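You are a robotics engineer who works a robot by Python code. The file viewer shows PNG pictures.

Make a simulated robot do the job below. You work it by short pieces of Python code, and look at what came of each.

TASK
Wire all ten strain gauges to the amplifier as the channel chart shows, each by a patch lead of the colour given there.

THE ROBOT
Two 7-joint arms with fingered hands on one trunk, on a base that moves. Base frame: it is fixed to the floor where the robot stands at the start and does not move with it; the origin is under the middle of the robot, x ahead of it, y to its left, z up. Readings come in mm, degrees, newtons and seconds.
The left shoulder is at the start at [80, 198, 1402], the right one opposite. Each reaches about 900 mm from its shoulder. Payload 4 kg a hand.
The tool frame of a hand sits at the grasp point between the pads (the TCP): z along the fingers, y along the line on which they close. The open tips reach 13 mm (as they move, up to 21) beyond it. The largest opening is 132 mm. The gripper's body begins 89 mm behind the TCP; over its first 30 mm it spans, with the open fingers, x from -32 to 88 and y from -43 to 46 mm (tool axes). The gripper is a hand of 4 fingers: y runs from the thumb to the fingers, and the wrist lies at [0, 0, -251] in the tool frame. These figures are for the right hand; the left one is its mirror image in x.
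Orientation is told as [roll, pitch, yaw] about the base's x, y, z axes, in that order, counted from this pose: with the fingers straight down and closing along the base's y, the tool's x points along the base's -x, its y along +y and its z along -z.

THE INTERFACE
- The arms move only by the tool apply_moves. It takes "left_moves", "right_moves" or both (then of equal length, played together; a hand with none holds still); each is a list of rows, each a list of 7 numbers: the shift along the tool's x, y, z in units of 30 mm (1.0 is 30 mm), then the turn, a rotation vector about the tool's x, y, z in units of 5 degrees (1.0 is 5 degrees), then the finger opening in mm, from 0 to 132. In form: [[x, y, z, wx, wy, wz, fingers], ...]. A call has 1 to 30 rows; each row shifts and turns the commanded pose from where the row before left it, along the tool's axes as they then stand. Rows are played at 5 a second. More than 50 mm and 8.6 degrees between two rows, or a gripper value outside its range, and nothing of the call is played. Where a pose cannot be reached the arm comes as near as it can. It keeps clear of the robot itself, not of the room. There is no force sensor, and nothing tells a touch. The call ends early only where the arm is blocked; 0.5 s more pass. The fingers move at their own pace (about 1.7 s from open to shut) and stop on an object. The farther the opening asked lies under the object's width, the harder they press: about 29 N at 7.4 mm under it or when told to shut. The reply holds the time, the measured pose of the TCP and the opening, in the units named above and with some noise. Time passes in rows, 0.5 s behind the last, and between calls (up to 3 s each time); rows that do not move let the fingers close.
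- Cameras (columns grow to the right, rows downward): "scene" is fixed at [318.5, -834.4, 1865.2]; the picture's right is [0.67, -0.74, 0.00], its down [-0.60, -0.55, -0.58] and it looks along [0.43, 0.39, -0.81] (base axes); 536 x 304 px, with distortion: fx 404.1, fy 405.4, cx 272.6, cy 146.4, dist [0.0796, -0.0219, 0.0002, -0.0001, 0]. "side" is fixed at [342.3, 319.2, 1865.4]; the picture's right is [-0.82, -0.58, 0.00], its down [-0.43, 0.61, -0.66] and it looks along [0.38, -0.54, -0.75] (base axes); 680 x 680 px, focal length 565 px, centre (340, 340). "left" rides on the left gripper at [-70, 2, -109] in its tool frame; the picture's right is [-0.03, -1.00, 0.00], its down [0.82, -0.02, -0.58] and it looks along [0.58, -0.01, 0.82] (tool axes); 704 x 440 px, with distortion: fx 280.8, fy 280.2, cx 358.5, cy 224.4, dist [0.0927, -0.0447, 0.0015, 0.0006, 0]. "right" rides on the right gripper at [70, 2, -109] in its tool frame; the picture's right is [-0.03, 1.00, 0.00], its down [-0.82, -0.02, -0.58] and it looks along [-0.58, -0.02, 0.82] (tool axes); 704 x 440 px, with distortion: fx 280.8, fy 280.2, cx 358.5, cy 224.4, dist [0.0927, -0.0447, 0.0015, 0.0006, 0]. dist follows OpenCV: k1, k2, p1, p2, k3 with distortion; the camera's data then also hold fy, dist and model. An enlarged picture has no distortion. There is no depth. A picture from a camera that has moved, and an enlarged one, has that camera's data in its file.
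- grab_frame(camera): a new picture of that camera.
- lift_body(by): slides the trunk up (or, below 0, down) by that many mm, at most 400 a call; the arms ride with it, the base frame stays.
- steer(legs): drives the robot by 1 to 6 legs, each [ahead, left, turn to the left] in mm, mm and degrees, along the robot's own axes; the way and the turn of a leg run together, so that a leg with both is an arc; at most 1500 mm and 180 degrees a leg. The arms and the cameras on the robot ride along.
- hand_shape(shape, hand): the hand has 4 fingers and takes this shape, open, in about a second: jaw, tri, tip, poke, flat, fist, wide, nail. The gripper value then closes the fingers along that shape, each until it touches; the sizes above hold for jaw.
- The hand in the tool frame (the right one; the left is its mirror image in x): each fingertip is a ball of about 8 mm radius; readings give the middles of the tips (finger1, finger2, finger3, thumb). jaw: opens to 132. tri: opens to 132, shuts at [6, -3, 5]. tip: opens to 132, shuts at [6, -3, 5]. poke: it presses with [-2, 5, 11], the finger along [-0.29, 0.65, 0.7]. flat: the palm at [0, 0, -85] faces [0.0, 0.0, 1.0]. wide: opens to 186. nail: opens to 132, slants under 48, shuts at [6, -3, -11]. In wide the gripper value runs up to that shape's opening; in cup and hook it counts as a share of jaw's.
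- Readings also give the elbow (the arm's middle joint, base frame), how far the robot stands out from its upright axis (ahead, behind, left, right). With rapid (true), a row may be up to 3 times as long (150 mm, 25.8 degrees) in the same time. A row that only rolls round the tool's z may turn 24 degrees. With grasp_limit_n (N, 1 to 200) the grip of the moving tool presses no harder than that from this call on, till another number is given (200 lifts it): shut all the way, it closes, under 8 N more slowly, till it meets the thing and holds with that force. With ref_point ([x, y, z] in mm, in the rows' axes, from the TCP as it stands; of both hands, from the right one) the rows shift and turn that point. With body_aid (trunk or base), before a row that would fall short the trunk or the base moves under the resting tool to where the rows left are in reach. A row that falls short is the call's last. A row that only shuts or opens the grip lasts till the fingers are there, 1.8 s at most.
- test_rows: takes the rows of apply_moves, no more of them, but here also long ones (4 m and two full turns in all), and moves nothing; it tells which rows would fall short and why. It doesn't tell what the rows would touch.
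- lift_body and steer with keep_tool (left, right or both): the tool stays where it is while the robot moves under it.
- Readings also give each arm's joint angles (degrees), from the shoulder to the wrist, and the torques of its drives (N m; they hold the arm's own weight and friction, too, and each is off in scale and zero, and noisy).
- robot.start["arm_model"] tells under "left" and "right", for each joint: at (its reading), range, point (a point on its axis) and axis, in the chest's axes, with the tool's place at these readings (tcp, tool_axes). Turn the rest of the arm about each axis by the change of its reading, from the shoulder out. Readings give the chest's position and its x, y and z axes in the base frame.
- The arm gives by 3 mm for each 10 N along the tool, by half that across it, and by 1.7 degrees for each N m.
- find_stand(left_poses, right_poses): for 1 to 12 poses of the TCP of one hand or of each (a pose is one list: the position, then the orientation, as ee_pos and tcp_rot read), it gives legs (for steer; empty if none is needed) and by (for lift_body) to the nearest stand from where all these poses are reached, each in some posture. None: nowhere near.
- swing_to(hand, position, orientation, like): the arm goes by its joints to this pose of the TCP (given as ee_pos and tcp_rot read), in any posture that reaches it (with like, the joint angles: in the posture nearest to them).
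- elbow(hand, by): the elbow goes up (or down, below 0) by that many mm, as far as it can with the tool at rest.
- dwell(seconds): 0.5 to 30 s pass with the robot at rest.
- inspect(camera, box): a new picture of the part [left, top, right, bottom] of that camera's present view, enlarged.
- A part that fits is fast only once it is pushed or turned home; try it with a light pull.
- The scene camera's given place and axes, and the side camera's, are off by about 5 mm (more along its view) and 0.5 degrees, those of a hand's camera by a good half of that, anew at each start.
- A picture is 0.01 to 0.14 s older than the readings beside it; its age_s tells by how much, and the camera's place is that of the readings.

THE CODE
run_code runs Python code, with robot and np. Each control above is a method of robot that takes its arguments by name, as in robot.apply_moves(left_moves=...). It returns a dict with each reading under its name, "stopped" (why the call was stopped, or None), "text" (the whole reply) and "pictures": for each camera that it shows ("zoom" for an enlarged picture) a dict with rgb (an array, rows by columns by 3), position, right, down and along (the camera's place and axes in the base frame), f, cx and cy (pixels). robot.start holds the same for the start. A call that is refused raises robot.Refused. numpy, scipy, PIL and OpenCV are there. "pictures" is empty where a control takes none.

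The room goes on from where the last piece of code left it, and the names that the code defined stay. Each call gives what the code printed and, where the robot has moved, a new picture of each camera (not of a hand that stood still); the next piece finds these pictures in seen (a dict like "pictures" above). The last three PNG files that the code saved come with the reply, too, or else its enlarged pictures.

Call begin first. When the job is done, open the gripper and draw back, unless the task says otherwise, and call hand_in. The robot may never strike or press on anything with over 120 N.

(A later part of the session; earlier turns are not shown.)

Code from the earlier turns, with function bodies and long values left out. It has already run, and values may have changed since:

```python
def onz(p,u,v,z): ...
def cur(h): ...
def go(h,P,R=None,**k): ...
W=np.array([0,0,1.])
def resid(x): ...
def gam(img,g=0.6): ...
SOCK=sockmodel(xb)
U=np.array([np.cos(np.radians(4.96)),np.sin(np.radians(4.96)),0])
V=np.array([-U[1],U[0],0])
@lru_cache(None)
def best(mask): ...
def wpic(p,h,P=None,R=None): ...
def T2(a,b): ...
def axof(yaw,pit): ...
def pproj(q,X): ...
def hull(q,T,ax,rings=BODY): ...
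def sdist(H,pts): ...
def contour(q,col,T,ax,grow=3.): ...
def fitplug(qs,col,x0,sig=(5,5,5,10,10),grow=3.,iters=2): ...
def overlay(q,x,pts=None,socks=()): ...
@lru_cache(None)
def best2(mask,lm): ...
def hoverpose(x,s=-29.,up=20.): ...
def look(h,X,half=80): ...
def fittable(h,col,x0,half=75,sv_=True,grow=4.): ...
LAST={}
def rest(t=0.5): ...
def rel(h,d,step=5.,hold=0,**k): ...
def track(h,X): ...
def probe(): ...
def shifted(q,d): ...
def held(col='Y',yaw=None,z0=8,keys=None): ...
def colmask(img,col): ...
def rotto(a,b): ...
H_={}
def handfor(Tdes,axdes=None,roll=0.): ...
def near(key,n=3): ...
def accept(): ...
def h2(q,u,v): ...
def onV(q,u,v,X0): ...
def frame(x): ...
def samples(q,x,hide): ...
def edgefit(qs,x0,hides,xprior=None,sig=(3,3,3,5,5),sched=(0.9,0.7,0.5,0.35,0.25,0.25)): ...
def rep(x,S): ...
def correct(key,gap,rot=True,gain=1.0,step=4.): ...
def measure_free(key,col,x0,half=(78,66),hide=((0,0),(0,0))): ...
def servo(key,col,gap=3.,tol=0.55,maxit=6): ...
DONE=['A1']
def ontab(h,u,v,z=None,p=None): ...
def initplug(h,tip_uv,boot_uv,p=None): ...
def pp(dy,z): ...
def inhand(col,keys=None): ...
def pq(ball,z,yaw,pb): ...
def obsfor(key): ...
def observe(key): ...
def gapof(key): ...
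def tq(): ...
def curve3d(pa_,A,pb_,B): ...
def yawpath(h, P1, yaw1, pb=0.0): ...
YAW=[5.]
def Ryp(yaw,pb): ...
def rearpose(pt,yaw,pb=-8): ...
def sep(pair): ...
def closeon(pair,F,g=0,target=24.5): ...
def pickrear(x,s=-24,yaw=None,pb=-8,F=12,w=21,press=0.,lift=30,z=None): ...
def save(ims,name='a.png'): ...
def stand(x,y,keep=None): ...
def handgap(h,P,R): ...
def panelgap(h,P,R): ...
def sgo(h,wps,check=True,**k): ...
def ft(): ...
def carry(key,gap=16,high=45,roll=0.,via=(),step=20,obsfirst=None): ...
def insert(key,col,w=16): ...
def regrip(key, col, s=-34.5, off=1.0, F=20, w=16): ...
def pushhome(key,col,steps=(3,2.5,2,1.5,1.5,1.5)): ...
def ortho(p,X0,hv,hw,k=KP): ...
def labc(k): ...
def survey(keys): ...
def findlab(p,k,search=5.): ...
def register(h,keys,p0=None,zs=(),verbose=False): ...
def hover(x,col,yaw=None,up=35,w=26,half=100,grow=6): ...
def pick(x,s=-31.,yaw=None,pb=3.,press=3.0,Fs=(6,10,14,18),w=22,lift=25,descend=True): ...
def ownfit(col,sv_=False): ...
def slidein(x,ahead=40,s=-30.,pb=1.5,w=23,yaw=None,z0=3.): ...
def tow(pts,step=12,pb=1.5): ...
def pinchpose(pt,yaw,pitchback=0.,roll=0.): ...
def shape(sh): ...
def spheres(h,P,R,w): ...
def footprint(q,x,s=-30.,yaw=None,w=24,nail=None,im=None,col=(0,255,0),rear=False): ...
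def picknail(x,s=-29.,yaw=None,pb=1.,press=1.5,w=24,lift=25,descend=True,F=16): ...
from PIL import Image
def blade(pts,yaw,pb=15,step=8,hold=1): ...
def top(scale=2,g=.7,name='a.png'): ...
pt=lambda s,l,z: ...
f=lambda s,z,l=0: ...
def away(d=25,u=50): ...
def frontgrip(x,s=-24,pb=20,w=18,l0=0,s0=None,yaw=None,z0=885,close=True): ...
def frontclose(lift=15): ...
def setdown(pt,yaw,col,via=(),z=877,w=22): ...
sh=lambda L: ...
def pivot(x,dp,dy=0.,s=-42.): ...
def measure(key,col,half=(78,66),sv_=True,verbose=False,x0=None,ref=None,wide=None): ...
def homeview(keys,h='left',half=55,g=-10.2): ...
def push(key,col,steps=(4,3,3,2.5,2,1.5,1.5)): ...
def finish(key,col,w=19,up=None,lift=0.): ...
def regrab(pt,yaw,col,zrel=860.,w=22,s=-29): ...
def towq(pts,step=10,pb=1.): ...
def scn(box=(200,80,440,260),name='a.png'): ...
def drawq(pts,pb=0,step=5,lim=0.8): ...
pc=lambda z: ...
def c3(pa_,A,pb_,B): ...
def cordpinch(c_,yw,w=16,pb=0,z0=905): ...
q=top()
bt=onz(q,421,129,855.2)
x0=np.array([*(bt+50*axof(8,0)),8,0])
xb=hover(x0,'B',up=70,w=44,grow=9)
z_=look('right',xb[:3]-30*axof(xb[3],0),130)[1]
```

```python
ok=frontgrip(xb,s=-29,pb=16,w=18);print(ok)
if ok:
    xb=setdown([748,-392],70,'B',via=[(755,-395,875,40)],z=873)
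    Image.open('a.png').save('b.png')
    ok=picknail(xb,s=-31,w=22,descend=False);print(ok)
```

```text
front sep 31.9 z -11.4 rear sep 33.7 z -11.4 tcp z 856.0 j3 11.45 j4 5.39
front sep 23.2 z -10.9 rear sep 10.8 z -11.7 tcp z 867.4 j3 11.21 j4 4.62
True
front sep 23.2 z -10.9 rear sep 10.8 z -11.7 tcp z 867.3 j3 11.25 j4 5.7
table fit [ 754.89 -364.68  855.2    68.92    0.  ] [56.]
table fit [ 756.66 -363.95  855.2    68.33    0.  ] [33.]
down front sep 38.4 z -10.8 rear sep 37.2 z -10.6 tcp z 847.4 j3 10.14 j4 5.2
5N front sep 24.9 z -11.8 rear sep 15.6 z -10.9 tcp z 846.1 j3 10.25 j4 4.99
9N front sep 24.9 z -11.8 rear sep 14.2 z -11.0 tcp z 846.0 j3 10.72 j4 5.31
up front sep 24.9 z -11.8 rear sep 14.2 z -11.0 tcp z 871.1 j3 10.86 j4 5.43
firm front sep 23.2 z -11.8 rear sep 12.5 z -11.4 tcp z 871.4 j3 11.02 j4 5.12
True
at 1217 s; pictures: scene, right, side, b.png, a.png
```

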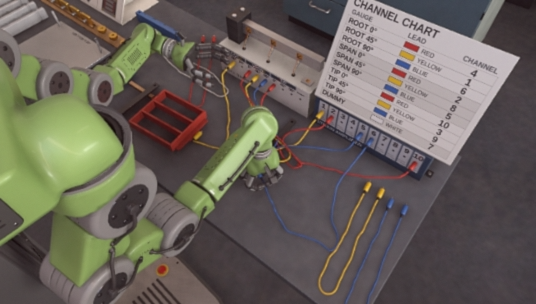

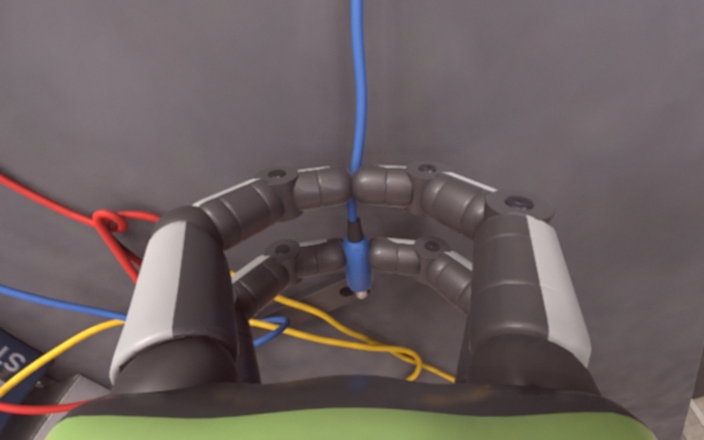

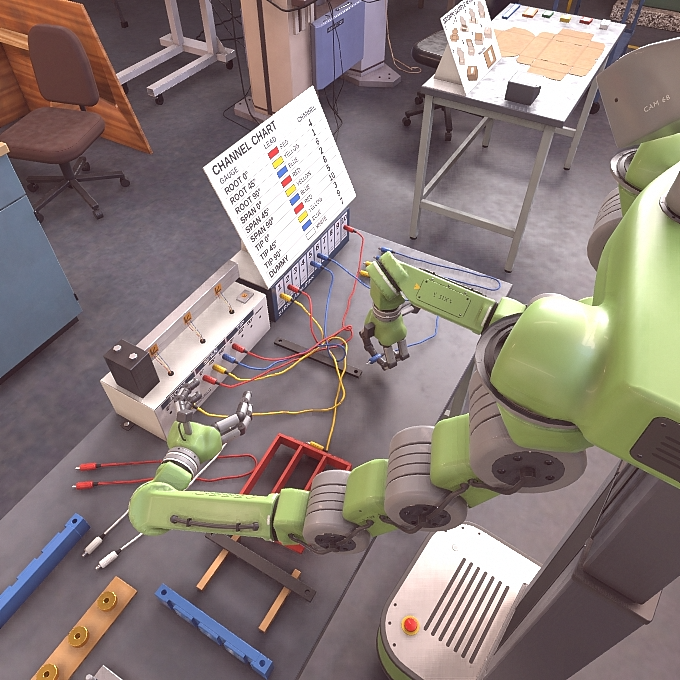

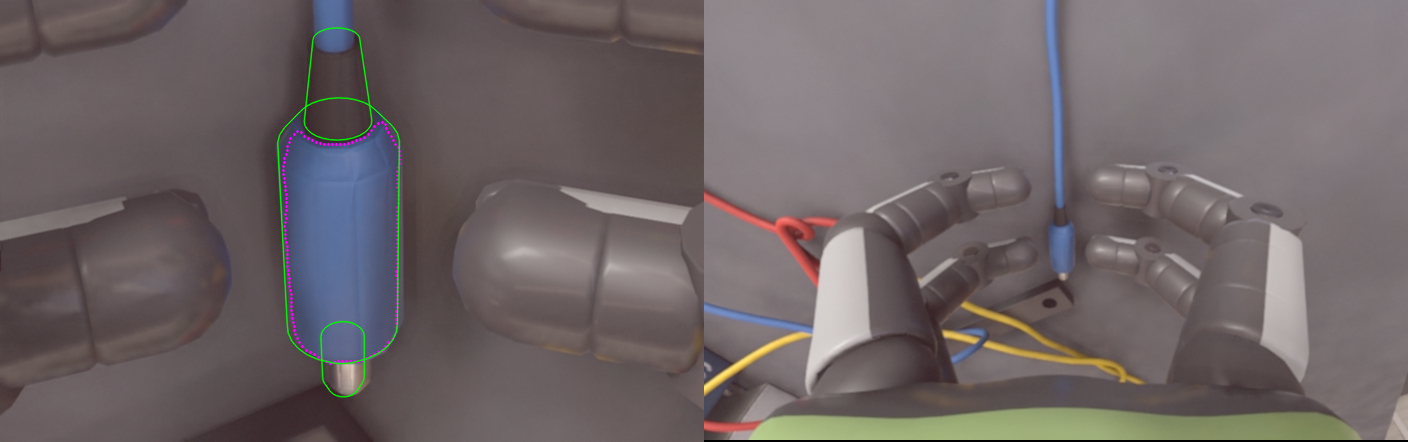

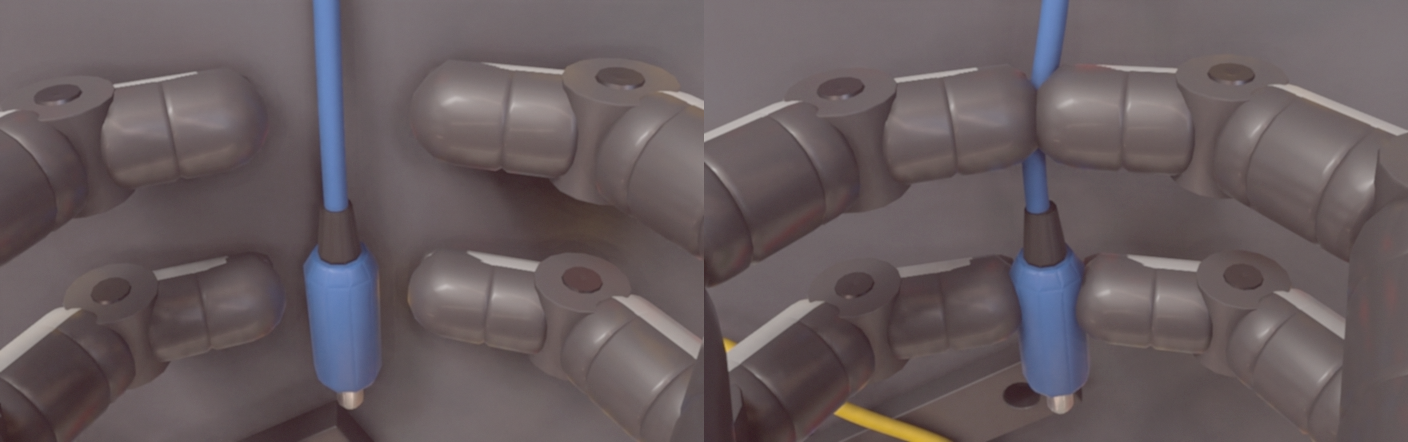

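```python
towq([(750,-392,960,70),(800,-340,1020,70),(850,-270,1020,72)],step=15,pb=0)
stand(447,-205,keep='both')
observe('G3')
towq([(895,-160,1005,75),(915,-70,985,80)],step=12,pb=0)
print(obsfor('G3')[0]);scn()
```

```text
(750, -392, 960, 70) sep 23.2/12.5 [0.46, 10.17, 11.33, 5.97, -0.03, 0.02, -0.03]
(800, -340, 1020, 70) sep 23.2/12.5 [0.98, 14.57, 11.84, 5.48, 0.1, -0.14, -0.02]
(850, -270, 1020, 72) sep 23.2/12.5 [0.51, 21.05, 11.49, 5.07, 0.11, 0.01, -0.04]
base [448.3, -209.5, -0.3]
left [911.9, 65.9, 972.6] [0.0, -80.1, -65.9] w 91.1 q [47.7, 7.9, 8.3, 76.0, 141.4, -149.2, 59.2] el [597.8, 68.0, 1039.6]
base [448.2, -209.5, -0.3] chest [450.6, -206.0, 1357.1] t 1230.0
(895, -160, 1005, 75) sep 23.2/12.5 [-0.26, 15.64, 11.76, 5.04, 0.2, -0.06, 0.03]
(915, -70, 985, 80) sep 23.2/12.5 [0.79, 19.95, 11.51, 5.67, 0.16, -0.15, 0.02]
[912.19  64.6  973.43]
at 1235 s; pictures: scene, right, left, side, a.png
```

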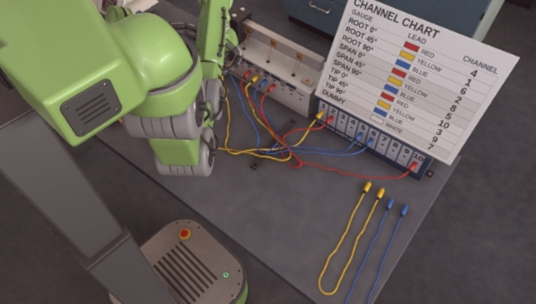

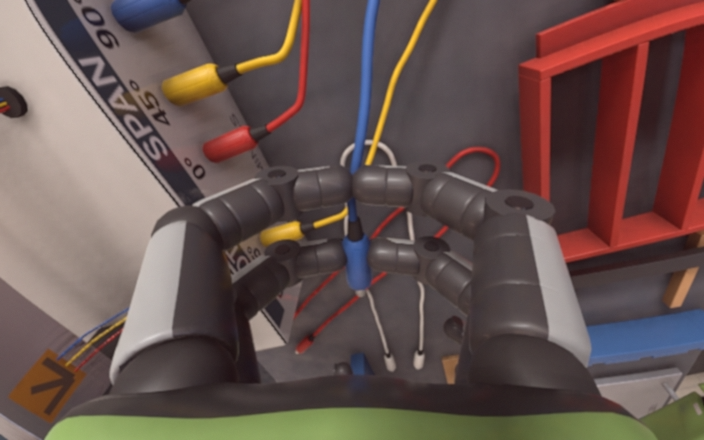

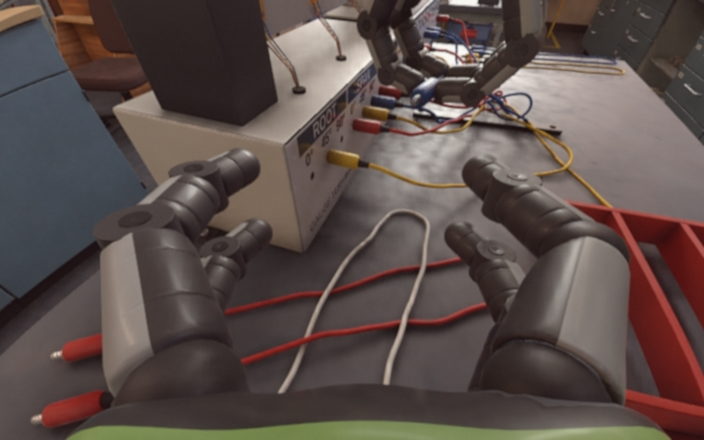

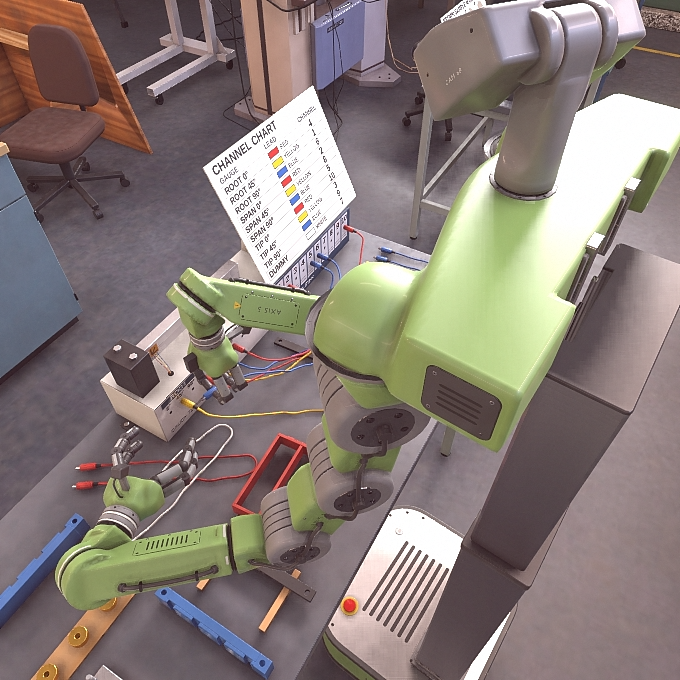

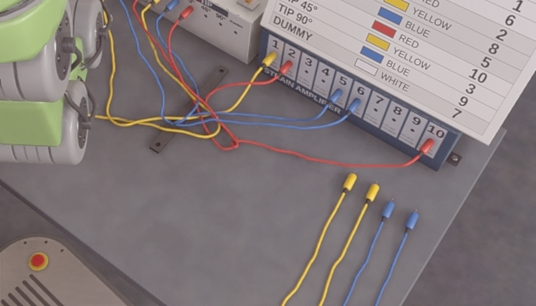

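```python
S=SOCK['G3']
sgo('right',[handfor(S-55*U+50*W,roll=10),handfor(S-28*U+18*W,roll=22)],step=12,astep=7,hold=3);YAW[0]=5
x=measure('G3','B',wide=True);accept();Image.open('a.png').save('b.png')
sgo('right',[handfor(S-28*U+12*W,roll=0),handfor(S-16*U+1*W,roll=0)],step=6,astep=5,hold=3)
x=measure('G3','B')
```

```text
G3 gap 27.44 left -0.80 up 19.58 yaw 1.91 pitch 0.35 [[50, 12, 33], [27, 14, 33]] tip/tool [-48.1   0.4  -8.5] socks  5 / G3g3g4g5 6
G3 gap 15.78 left -1.28 up 1.97 yaw -0.38 pitch -1.06 [[52, 10, 29], [13, 6, 24]] tip/tool [-48.3   0.3  -7.9] socks G3 8 / G1g2G3g3 6
at 1241 s; pictures: scene, right, side, b.png, a.png
```

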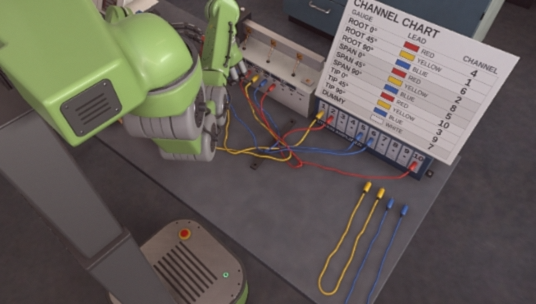

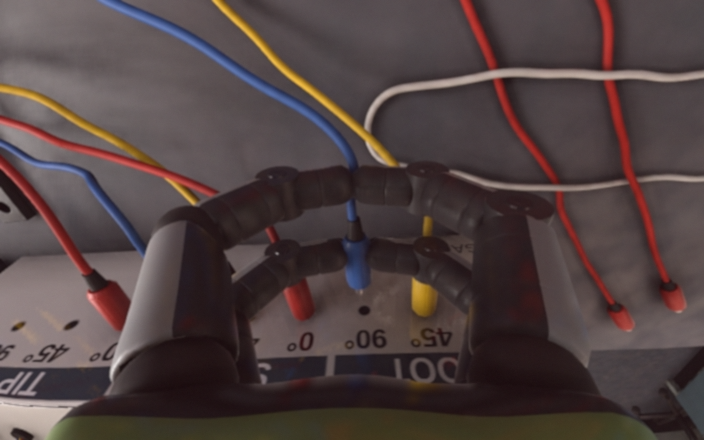

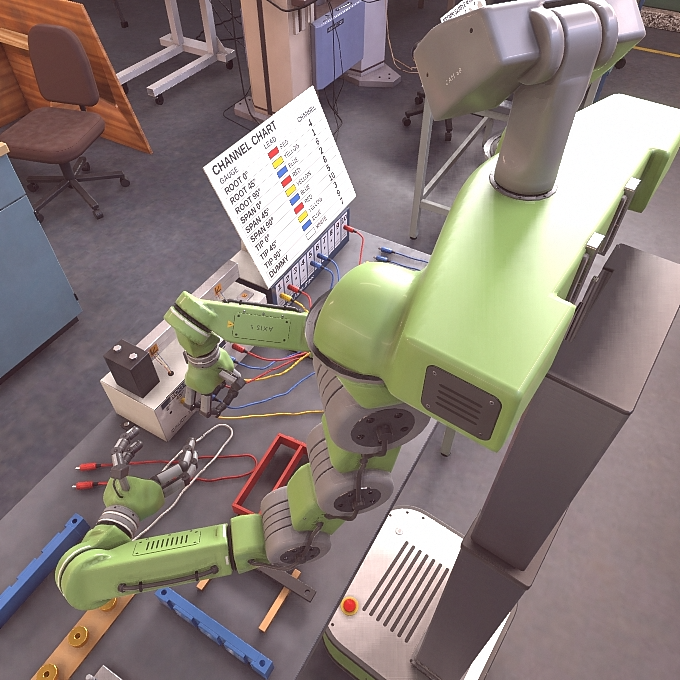

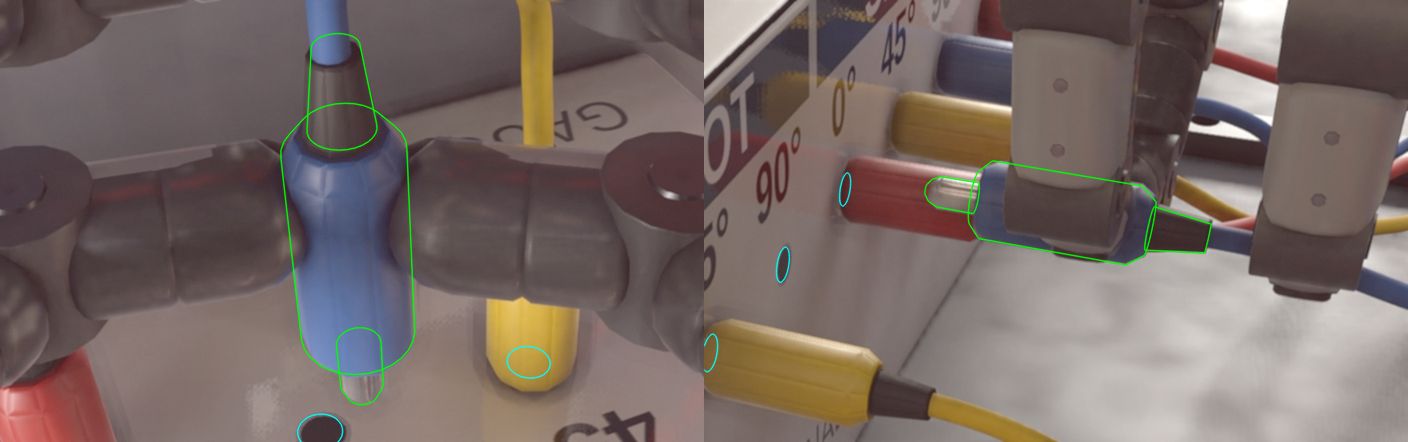

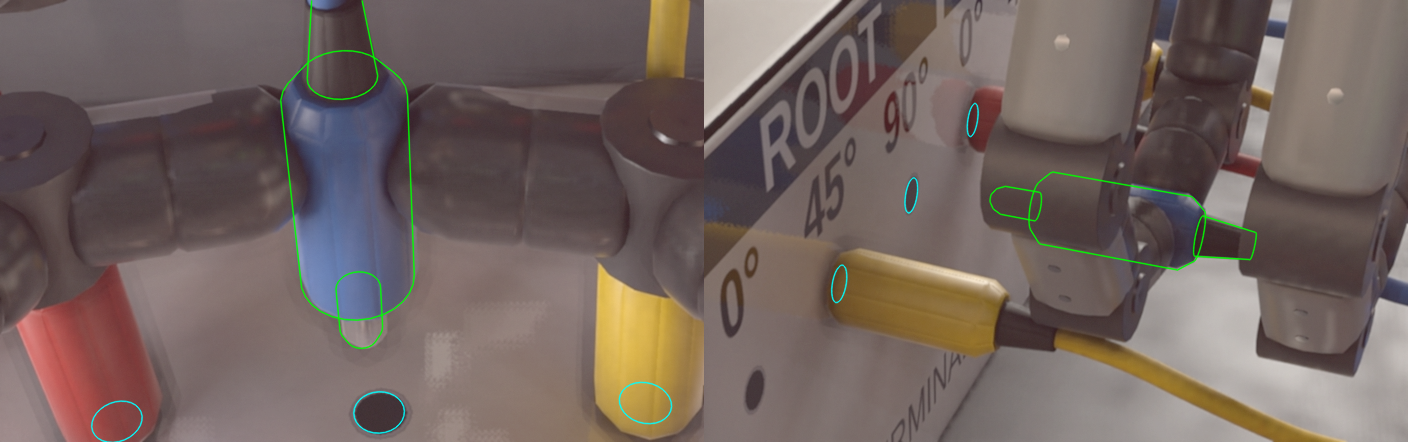

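```python
measure('G3','B'); print(ft()); print(cur('right'))
```

```text
G3 gap 15.74 left -1.28 up 1.88 yaw -0.38 pitch -1.15 [[52, 9, 29], [13, 7, 24]] tip/tool [-48.3   0.3  -7.8] socks G3 8 / G1g2G3g3 6
front sep 23.2 z -11.8 rear sep 11.3 z -10.9 tcp z 912.9 j3 10.98 j4 5.28
(array([931.5, -82.8, 912.9]), array([[-1.  , -0.06, -0.01],
       [-0.06,  1.  , -0.  ],
       [ 0.01, -0.  , -1.  ]]))
at 1241 s; pictures: a.png
```

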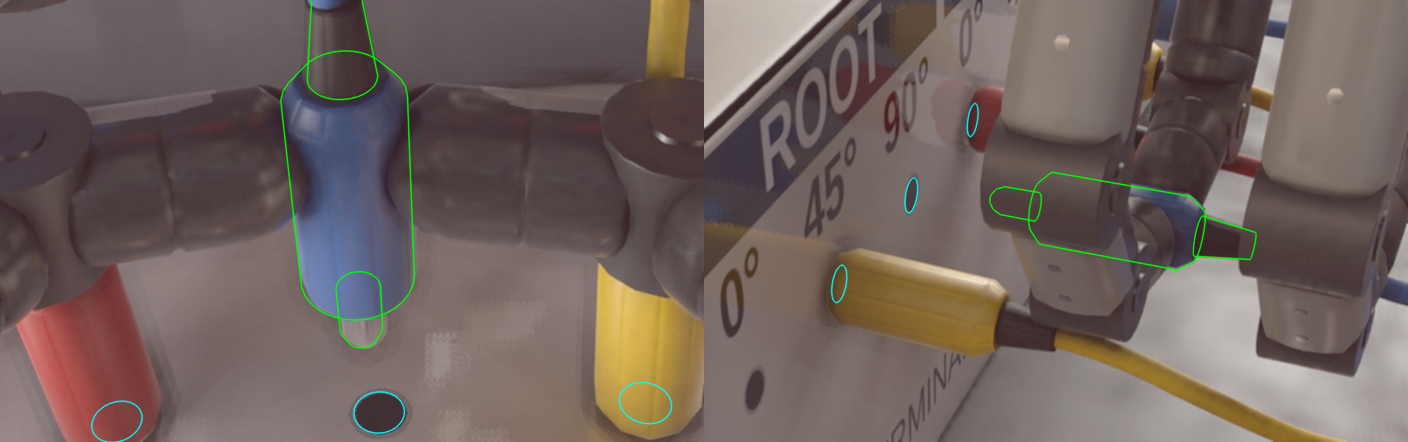

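```python
accept(); print(tq())
correct('G3',8,rot=False); measure('G3','B'); print(tq(),ft())
```

```text
[0.46, 21.52, 10.98, 5.28, 0.08, 0.11, 0.02]
G3 gap 8.24 left 0.61 up 0.99 yaw -0.45 pitch -1.14 [[53, 12, 31], [17, 5, 17]] tip/tool [-48.5   0.2  -7.5] socks G3 8 / G1g1g2G3g3 7
[0.61, 20.79, 10.55, 4.88, -0.13, -0.36, 0.05] front sep 23.2 z -11.8 rear sep 11.3 z -10.9 tcp z 912.2 j3 10.55 j4 4.88
at 1242 s; pictures: scene, right, side, a.png
```

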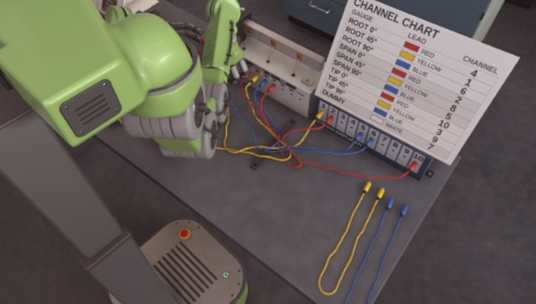

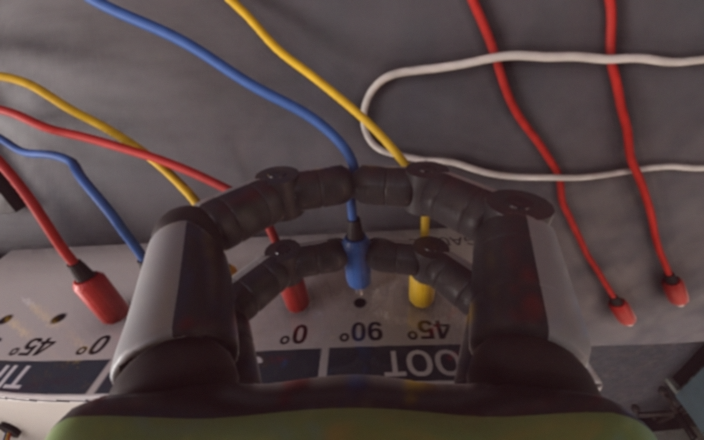

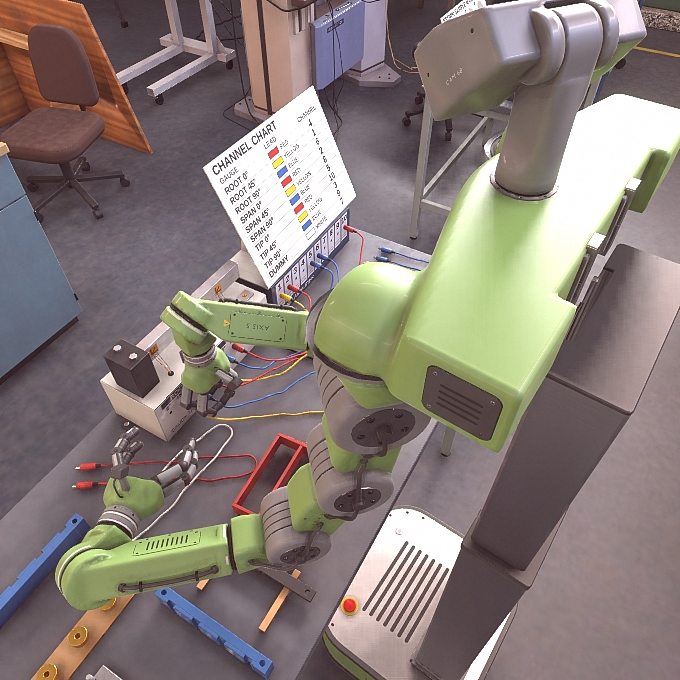

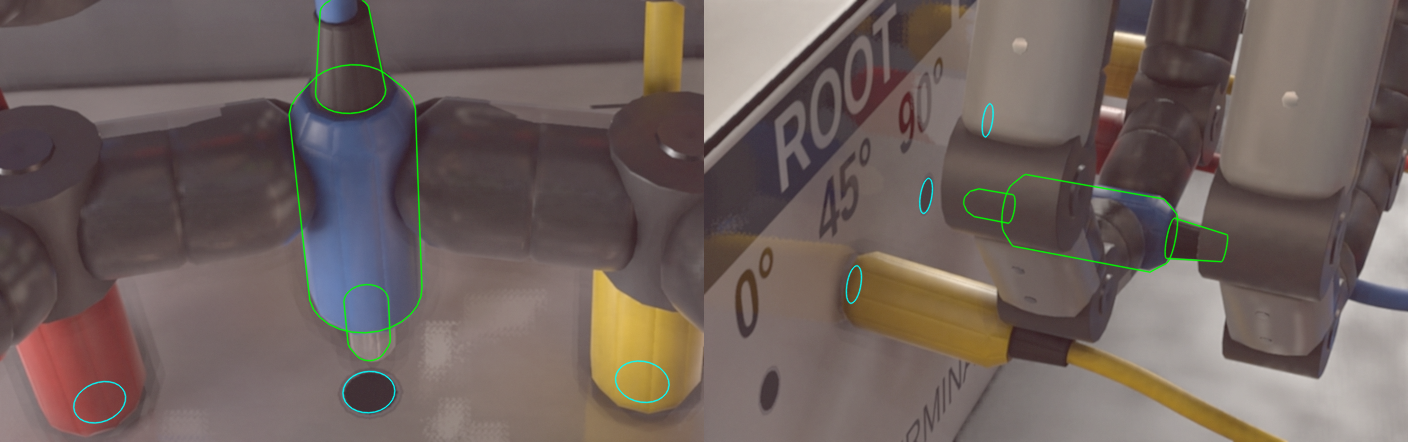

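```python
def correct2(key,gap,pitch=-4.,up=0.,left=0.,gain=1.0,rot=True,step=3.):
    x=LAST['x'];P,R=cur('right');S=SOCK[key];Pt=P+LAST['dr']
    dR=rotto(axof(*x[3:]),axof(4.96,pitch)) if rot else np.eye(3)
    e=S-gap*U+up*W+left*V-x[:3];e=(e@U)*U+gain*(e-(e@U)*U)
    P1=x[:3]+e+dR@(Pt-x[:3])
    go('right',P+(P1-Pt),dR@R,step=step,astep=2.,hold=2)
accept();correct2('G3',6,pitch=-5.,up=0.7); measure('G3','B'); print(tq(),ft())
```

```text
G3 gap 6.70 left 0.10 up 0.38 yaw 0.27 pitch -5.28 [[55, 13, 33], [17, 1, 8]] tip/tool [-48.    0.4  -8. ] socks G3 8 / G1g1g2 4
[0.39, 22.76, 10.52, 5.12, -0.14, -0.38, 0.08] front sep 23.2 z -11.8 rear sep 11.3 z -10.9 tcp z 914.0 j3 10.52 j4 5.12
at 1244 s; pictures: scene, right, side, a.png
```

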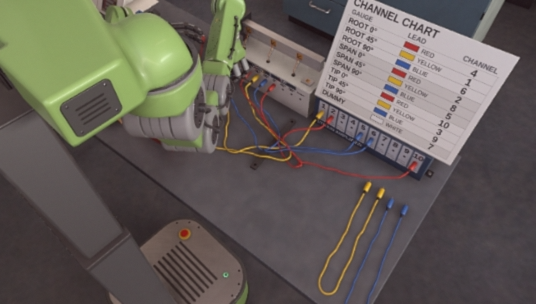

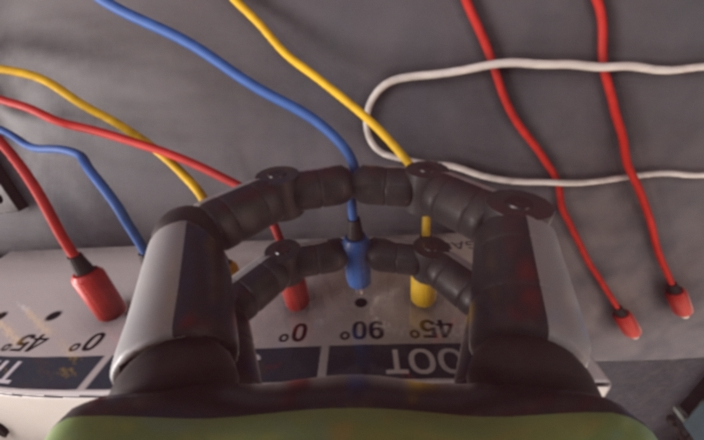

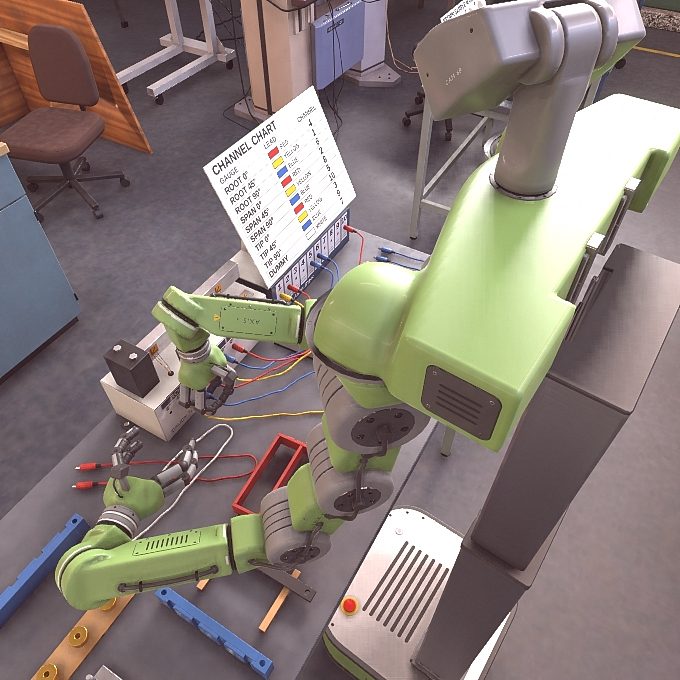

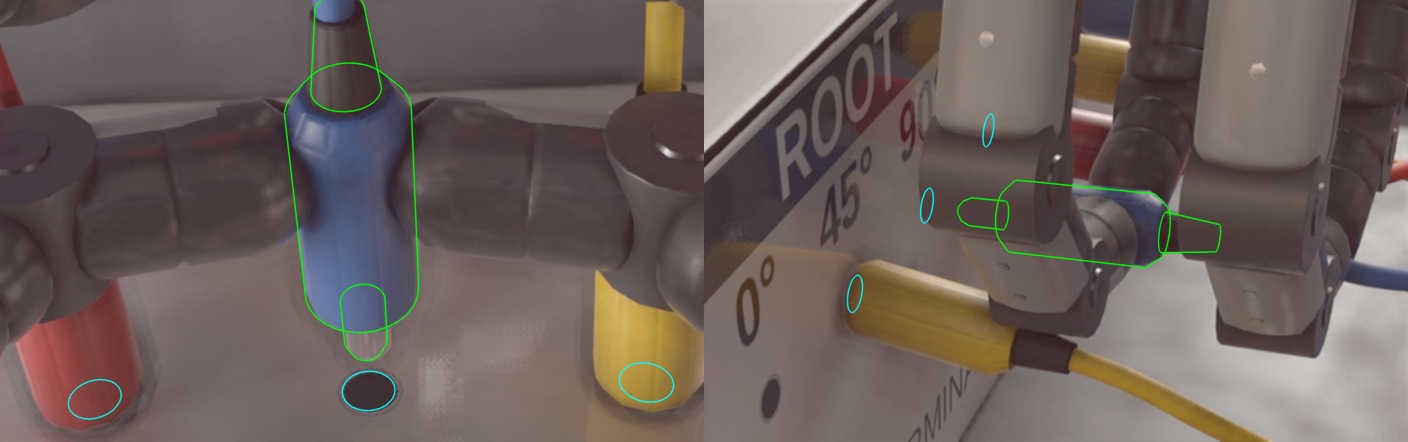

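```python
correct2('G3',2.5,pitch=-5.,up=0.3,rot=False,gain=.8); measure('G3','B'); print(tq(),ft()); i0=LAST['ims']
rel('right',4.5*U,step=2,hold=1); measure('G3','B'); print(tq(),ft()); save(i0,'b.png')
```

```text
G3 gap 3.81 left 0.40 up -0.30 yaw -0.36 pitch -6.81 [[53, 8, 31], [13, 8, 16]] tip/tool [-48.9   0.   -6.7] socks G3 8 / G1g1g2 4
[1.86, 23.09, 10.89, 5.49, -0.88, -1.52, 0.09] front sep 23.2 z -11.8 rear sep 11.3 z -10.9 tcp z 914.8 j3 10.89 j4 5.49
G3 gap -0.58 left 0.95 up 2.61 yaw -0.20 pitch -5.79 [[57, 4, 32], [10, 8, 6]] tip/tool [-48.1   0.1  -7.4] socks  6 / G1g1 3
[2.28, 20.29, 9.46, 4.26, -0.96, -1.15, 0.03] front sep 23.2 z -11.8 rear sep 11.3 z -10.9 tcp z 917.8 j3 9.46 j4 4.26
at 1245 s; pictures: scene, right, side, a.png, b.png
```

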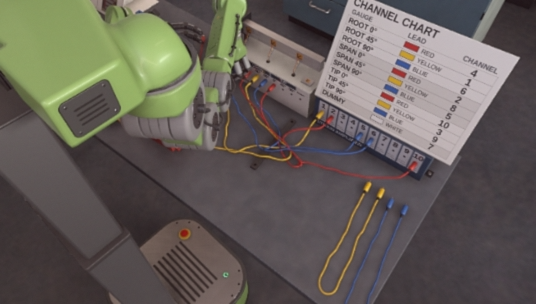

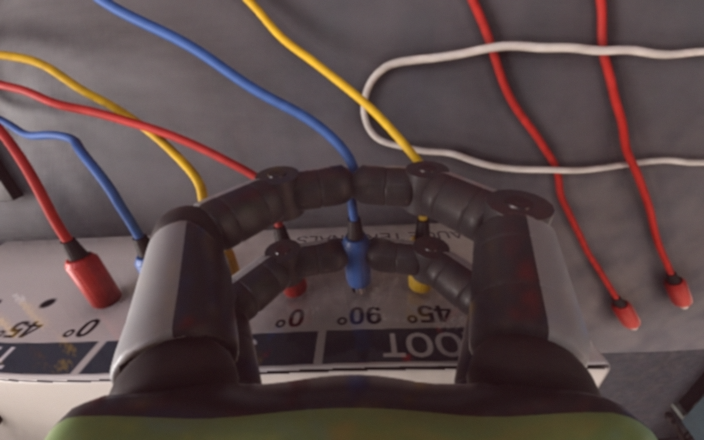

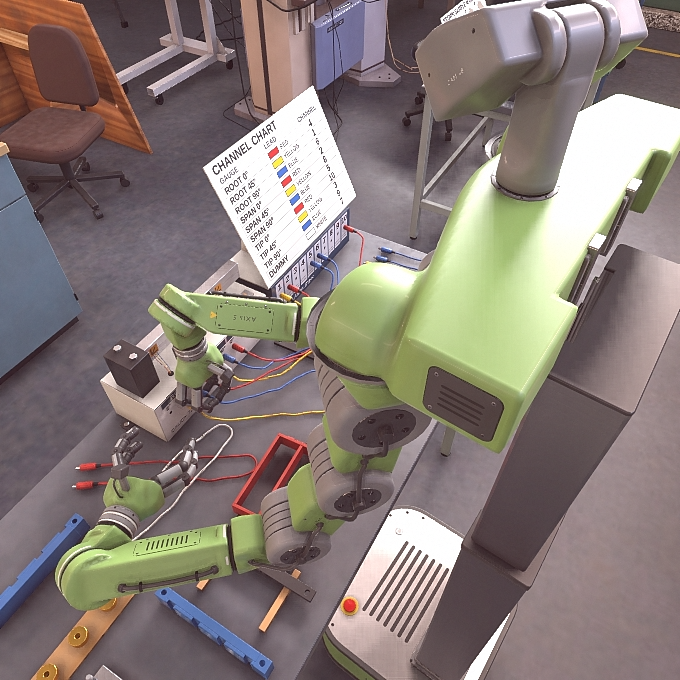

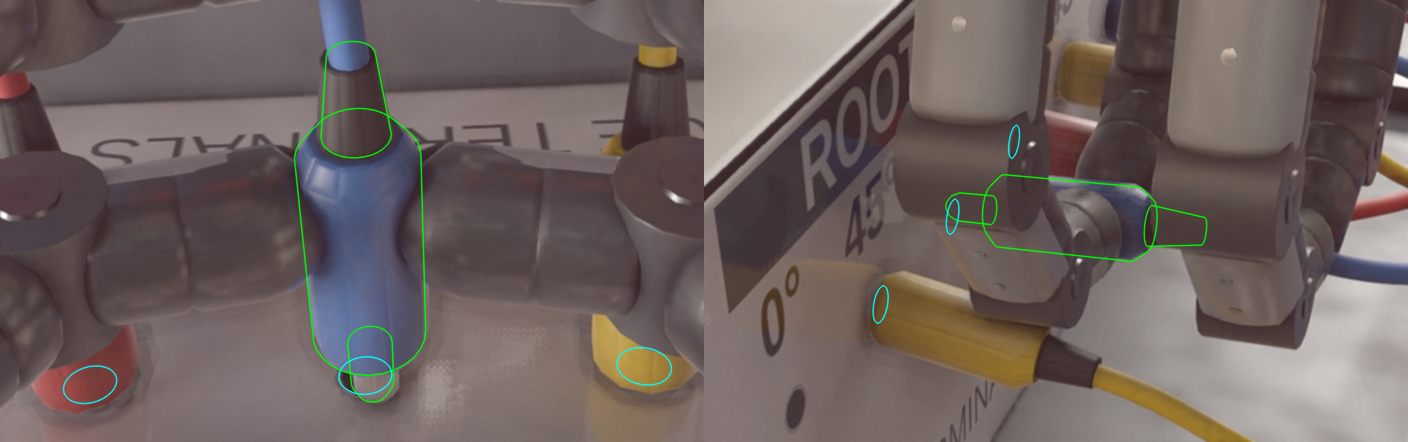

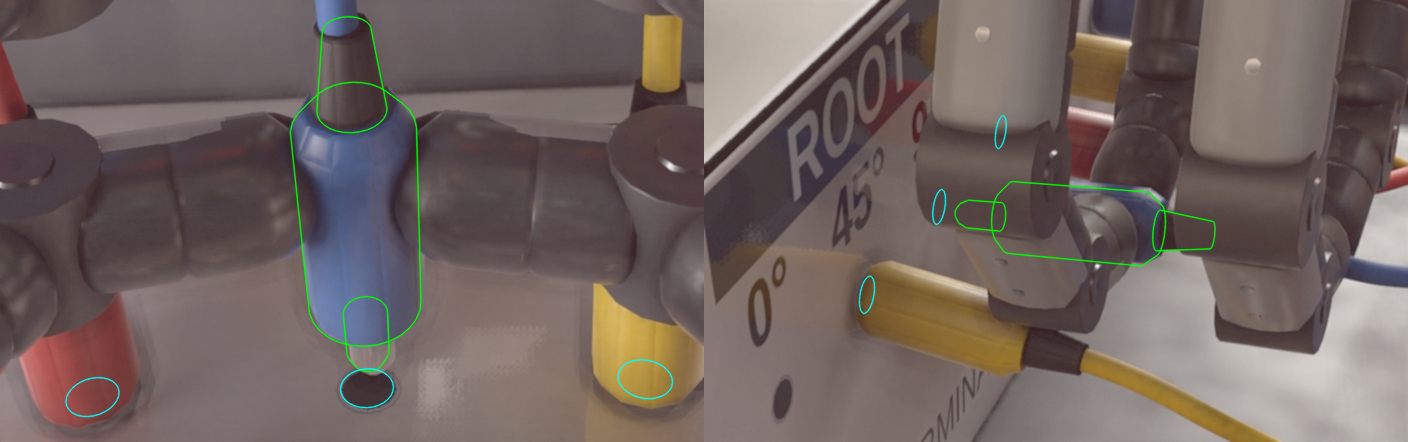

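```python
P,R=cur('right')
sgo('right',[(P-5*U+3*W,R),(P-22*U+6*W,R),(P-45*U+25*W,R)],step=5,hold=2); print(tq(),ft())
save(homeview(['G2','G4'],half=42))
```

```text
[0.45, 21.75, 10.9, 4.96, 0.2, 0.14, -0.05] front sep 23.2 z -11.8 rear sep 11.3 z -10.9 tcp z 938.3 j3 10.9 j4 4.96
at 1248 s; pictures: scene, right, side, a.png
```

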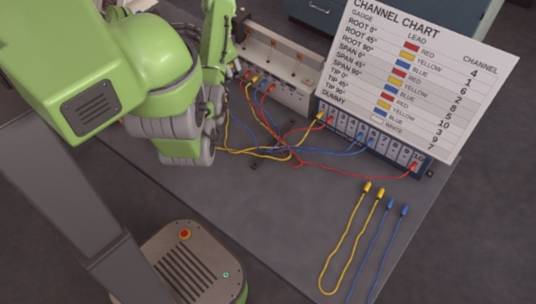

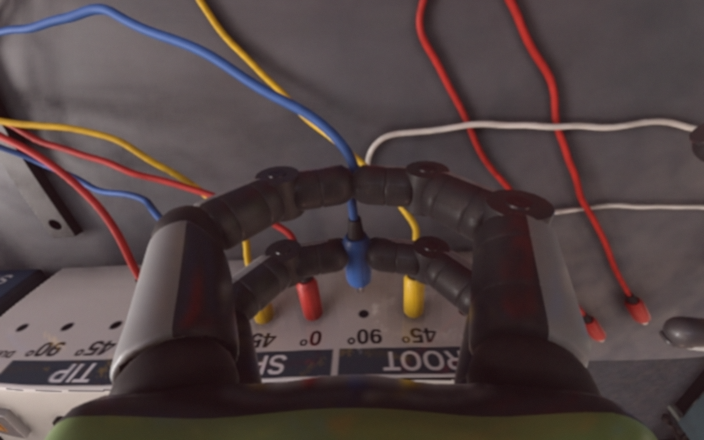

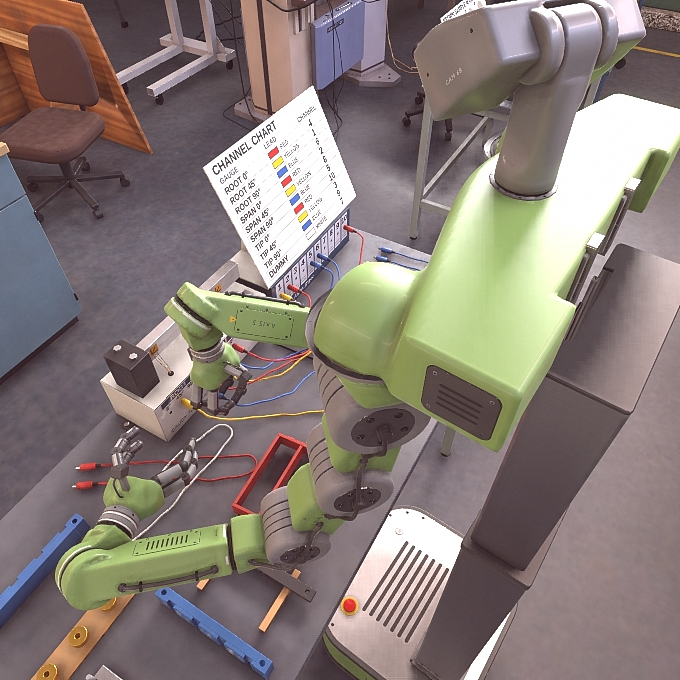

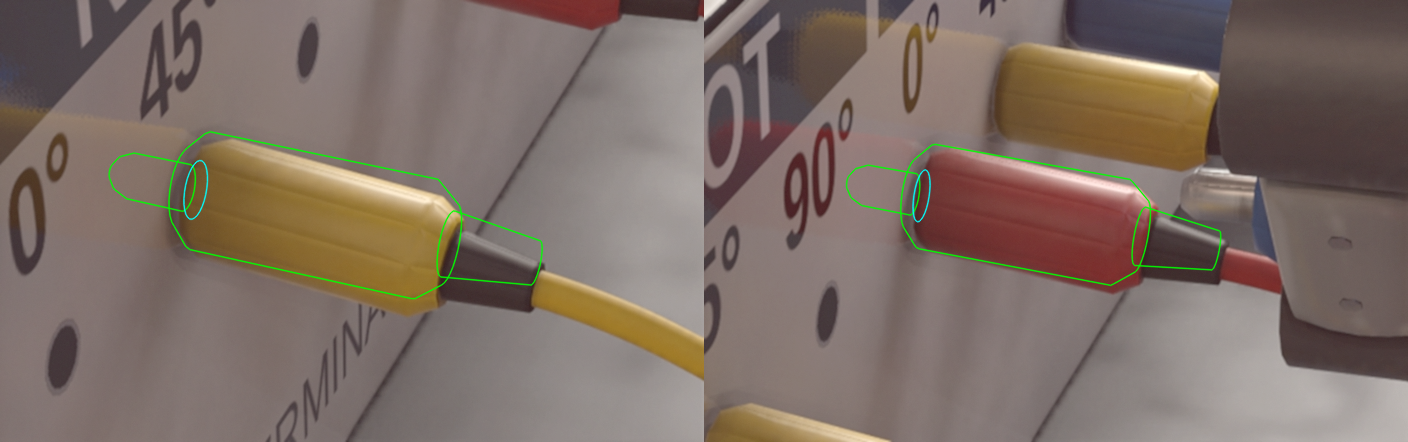

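```python
H_['tip']=np.array([-48.2,0.3,-8.0])
carry('G9',roll=22,high=40,obsfirst=False); measure('G9','B')
```

```text
left [907.4, -140.1, 972.6] [2.0, -82.0, -71.9] w 91.1 q [19.9, -10.5, 9.0, 95.5, 117.2, -109.4, 39.0] el [529.5, -12.8, 1024.8]
base [448.2, -209.5, -0.3] chest [450.4, -205.8, 1356.9] t 1254.4
front sep 23.2 z -11.8 rear sep 11.8 z -11.2 tcp z 911.8 j3 10.55 j4 5.65
G9 gap 15.58 left -0.95 up -0.77 yaw -0.89 pitch -0.92 [[53, 9, 26], [23, 19, 34]] tip/tool [-49.1  -0.4  -5.7] socks G8G9 8 / G8g8G9g9G10g10 9
at 1256 s; pictures: scene, right, left, side, a.png
```

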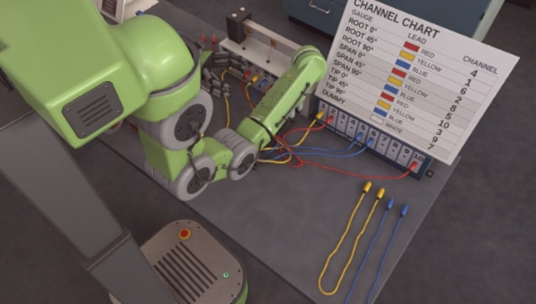

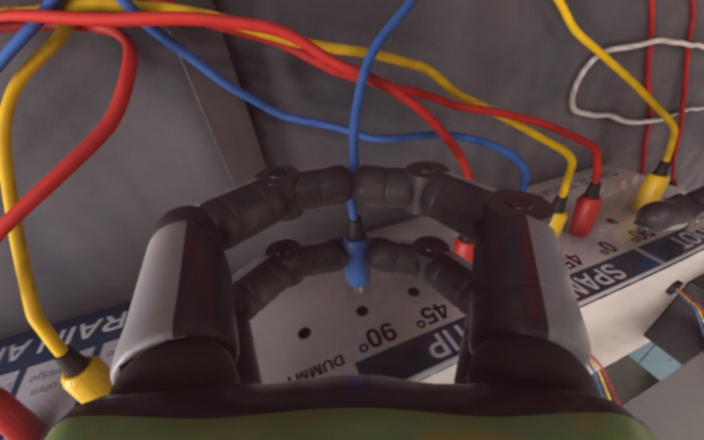

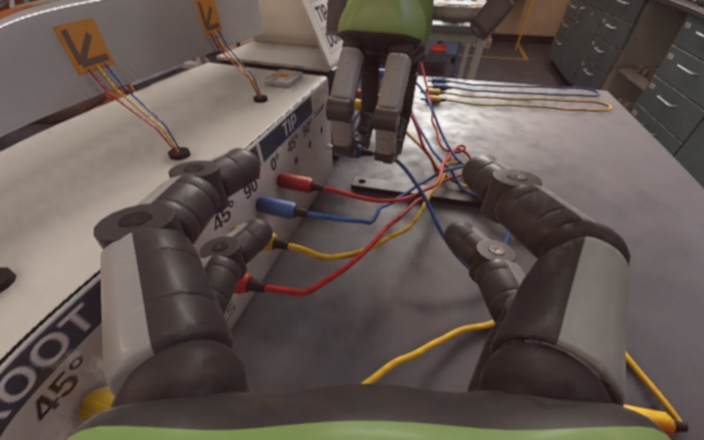

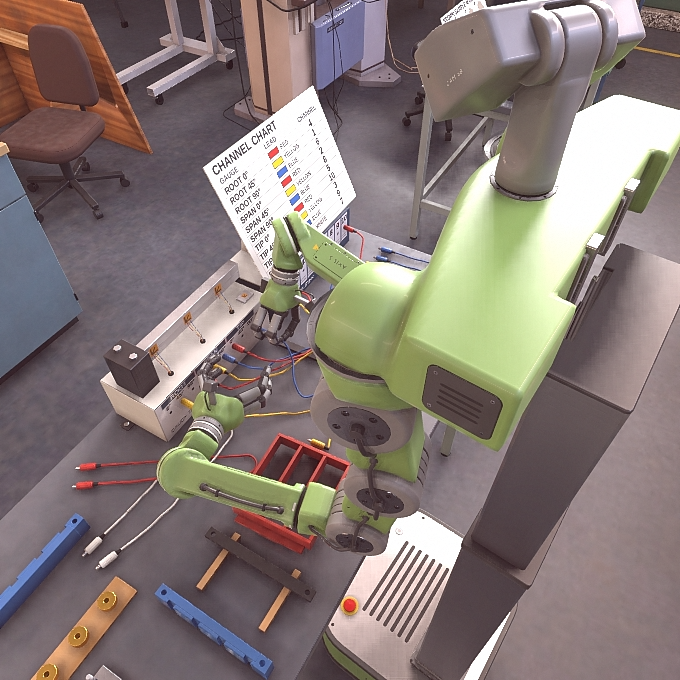

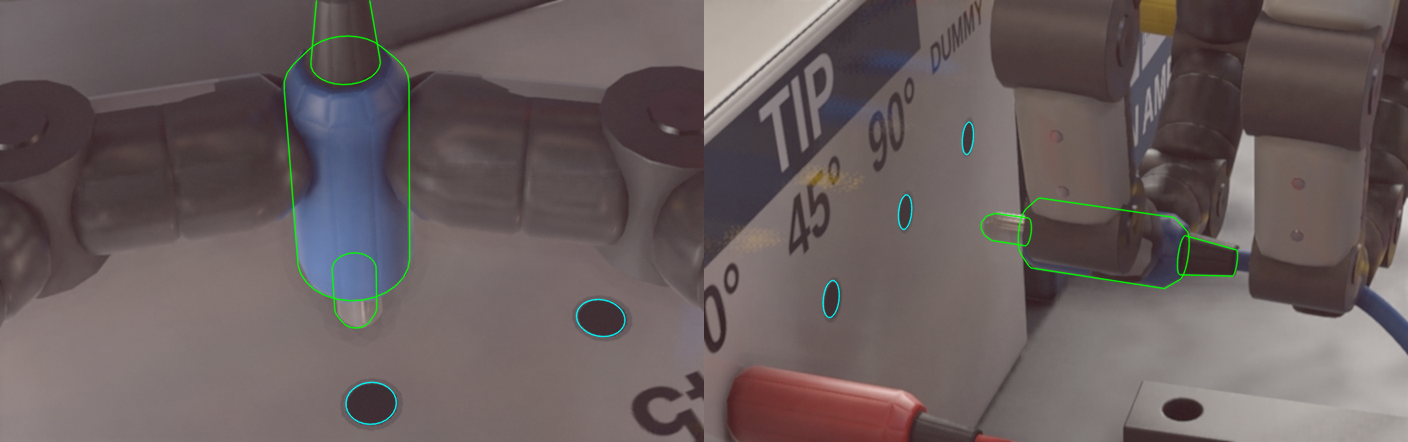

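```python
def parkin(key,col,depth=6.5):
    accept()
    if not servo(key,col): print('servo failed');return False
    g0=gapof(key);tot=-g0;p0=LAST['x'][4]
    for i,d in enumerate((4,3,2.5,2,1.5,1.5)):
        d=d+(g0 if i==0 else 0)
        rel('right',d*U,step=2,hold=1);tot+=d
        x=measure(key,col);LAST['over']=tot+gapof(key)
        print(f"    cmd {tot:.1f} j6 {tq()[5]:.2f} sep {sep('front'):.1f}")
        if gapof(key)<-depth+0.7: return True
        if abs(x[4]-p0)>6 or LAST['over']>8: print('  abort');return False
    return False
print(parkin('G9','B'))
```

```text
G9 gap 6.26 left -0.12 up 1.13 yaw -0.88 pitch -0.09 [[52, 12, 31], [22, 21, 33]] tip/tool [-48.6  -0.2  -6.6] socks G9 9 / G8g8G9g9 6
G9 gap 2.76 left -0.48 up 0.20 yaw -0.82 pitch -0.02 [[50, 12, 30], [12, 19, 33]] tip/tool [-48.4  -0.2  -6.5] socks  5 / g7G8g8G9g9 7
G9 gap -2.39 left -0.16 up 0.77 yaw -0.61 pitch 0.40 [[53, 0, 32], [19, 5, 33]] tip/tool [-47.9   0.   -7.2] socks  5 / g7G8g8 4
    cmd 4.0 j6 -0.30 sep 23.2
G9 gap -4.62 left -0.31 up 0.43 yaw -0.49 pitch 1.04 [[54, 0, 33], [16, 0, 32]] tip/tool [-48.    0.2  -7.2] socks  5 / G8g8 3
    cmd 7.0 j6 -1.18 sep 23.2
G9 gap -6.24 left -0.27 up 0.16 yaw -0.65 pitch 0.88 [[52, 0, 33], [15, 0, 31]] tip/tool [-48.1   0.   -7. ] socks  5 / g7G8g8 4
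    cmd 9.5 j6 -1.80 sep 23.2
True
at 1260 s; pictures: scene, right, side, a.png
```

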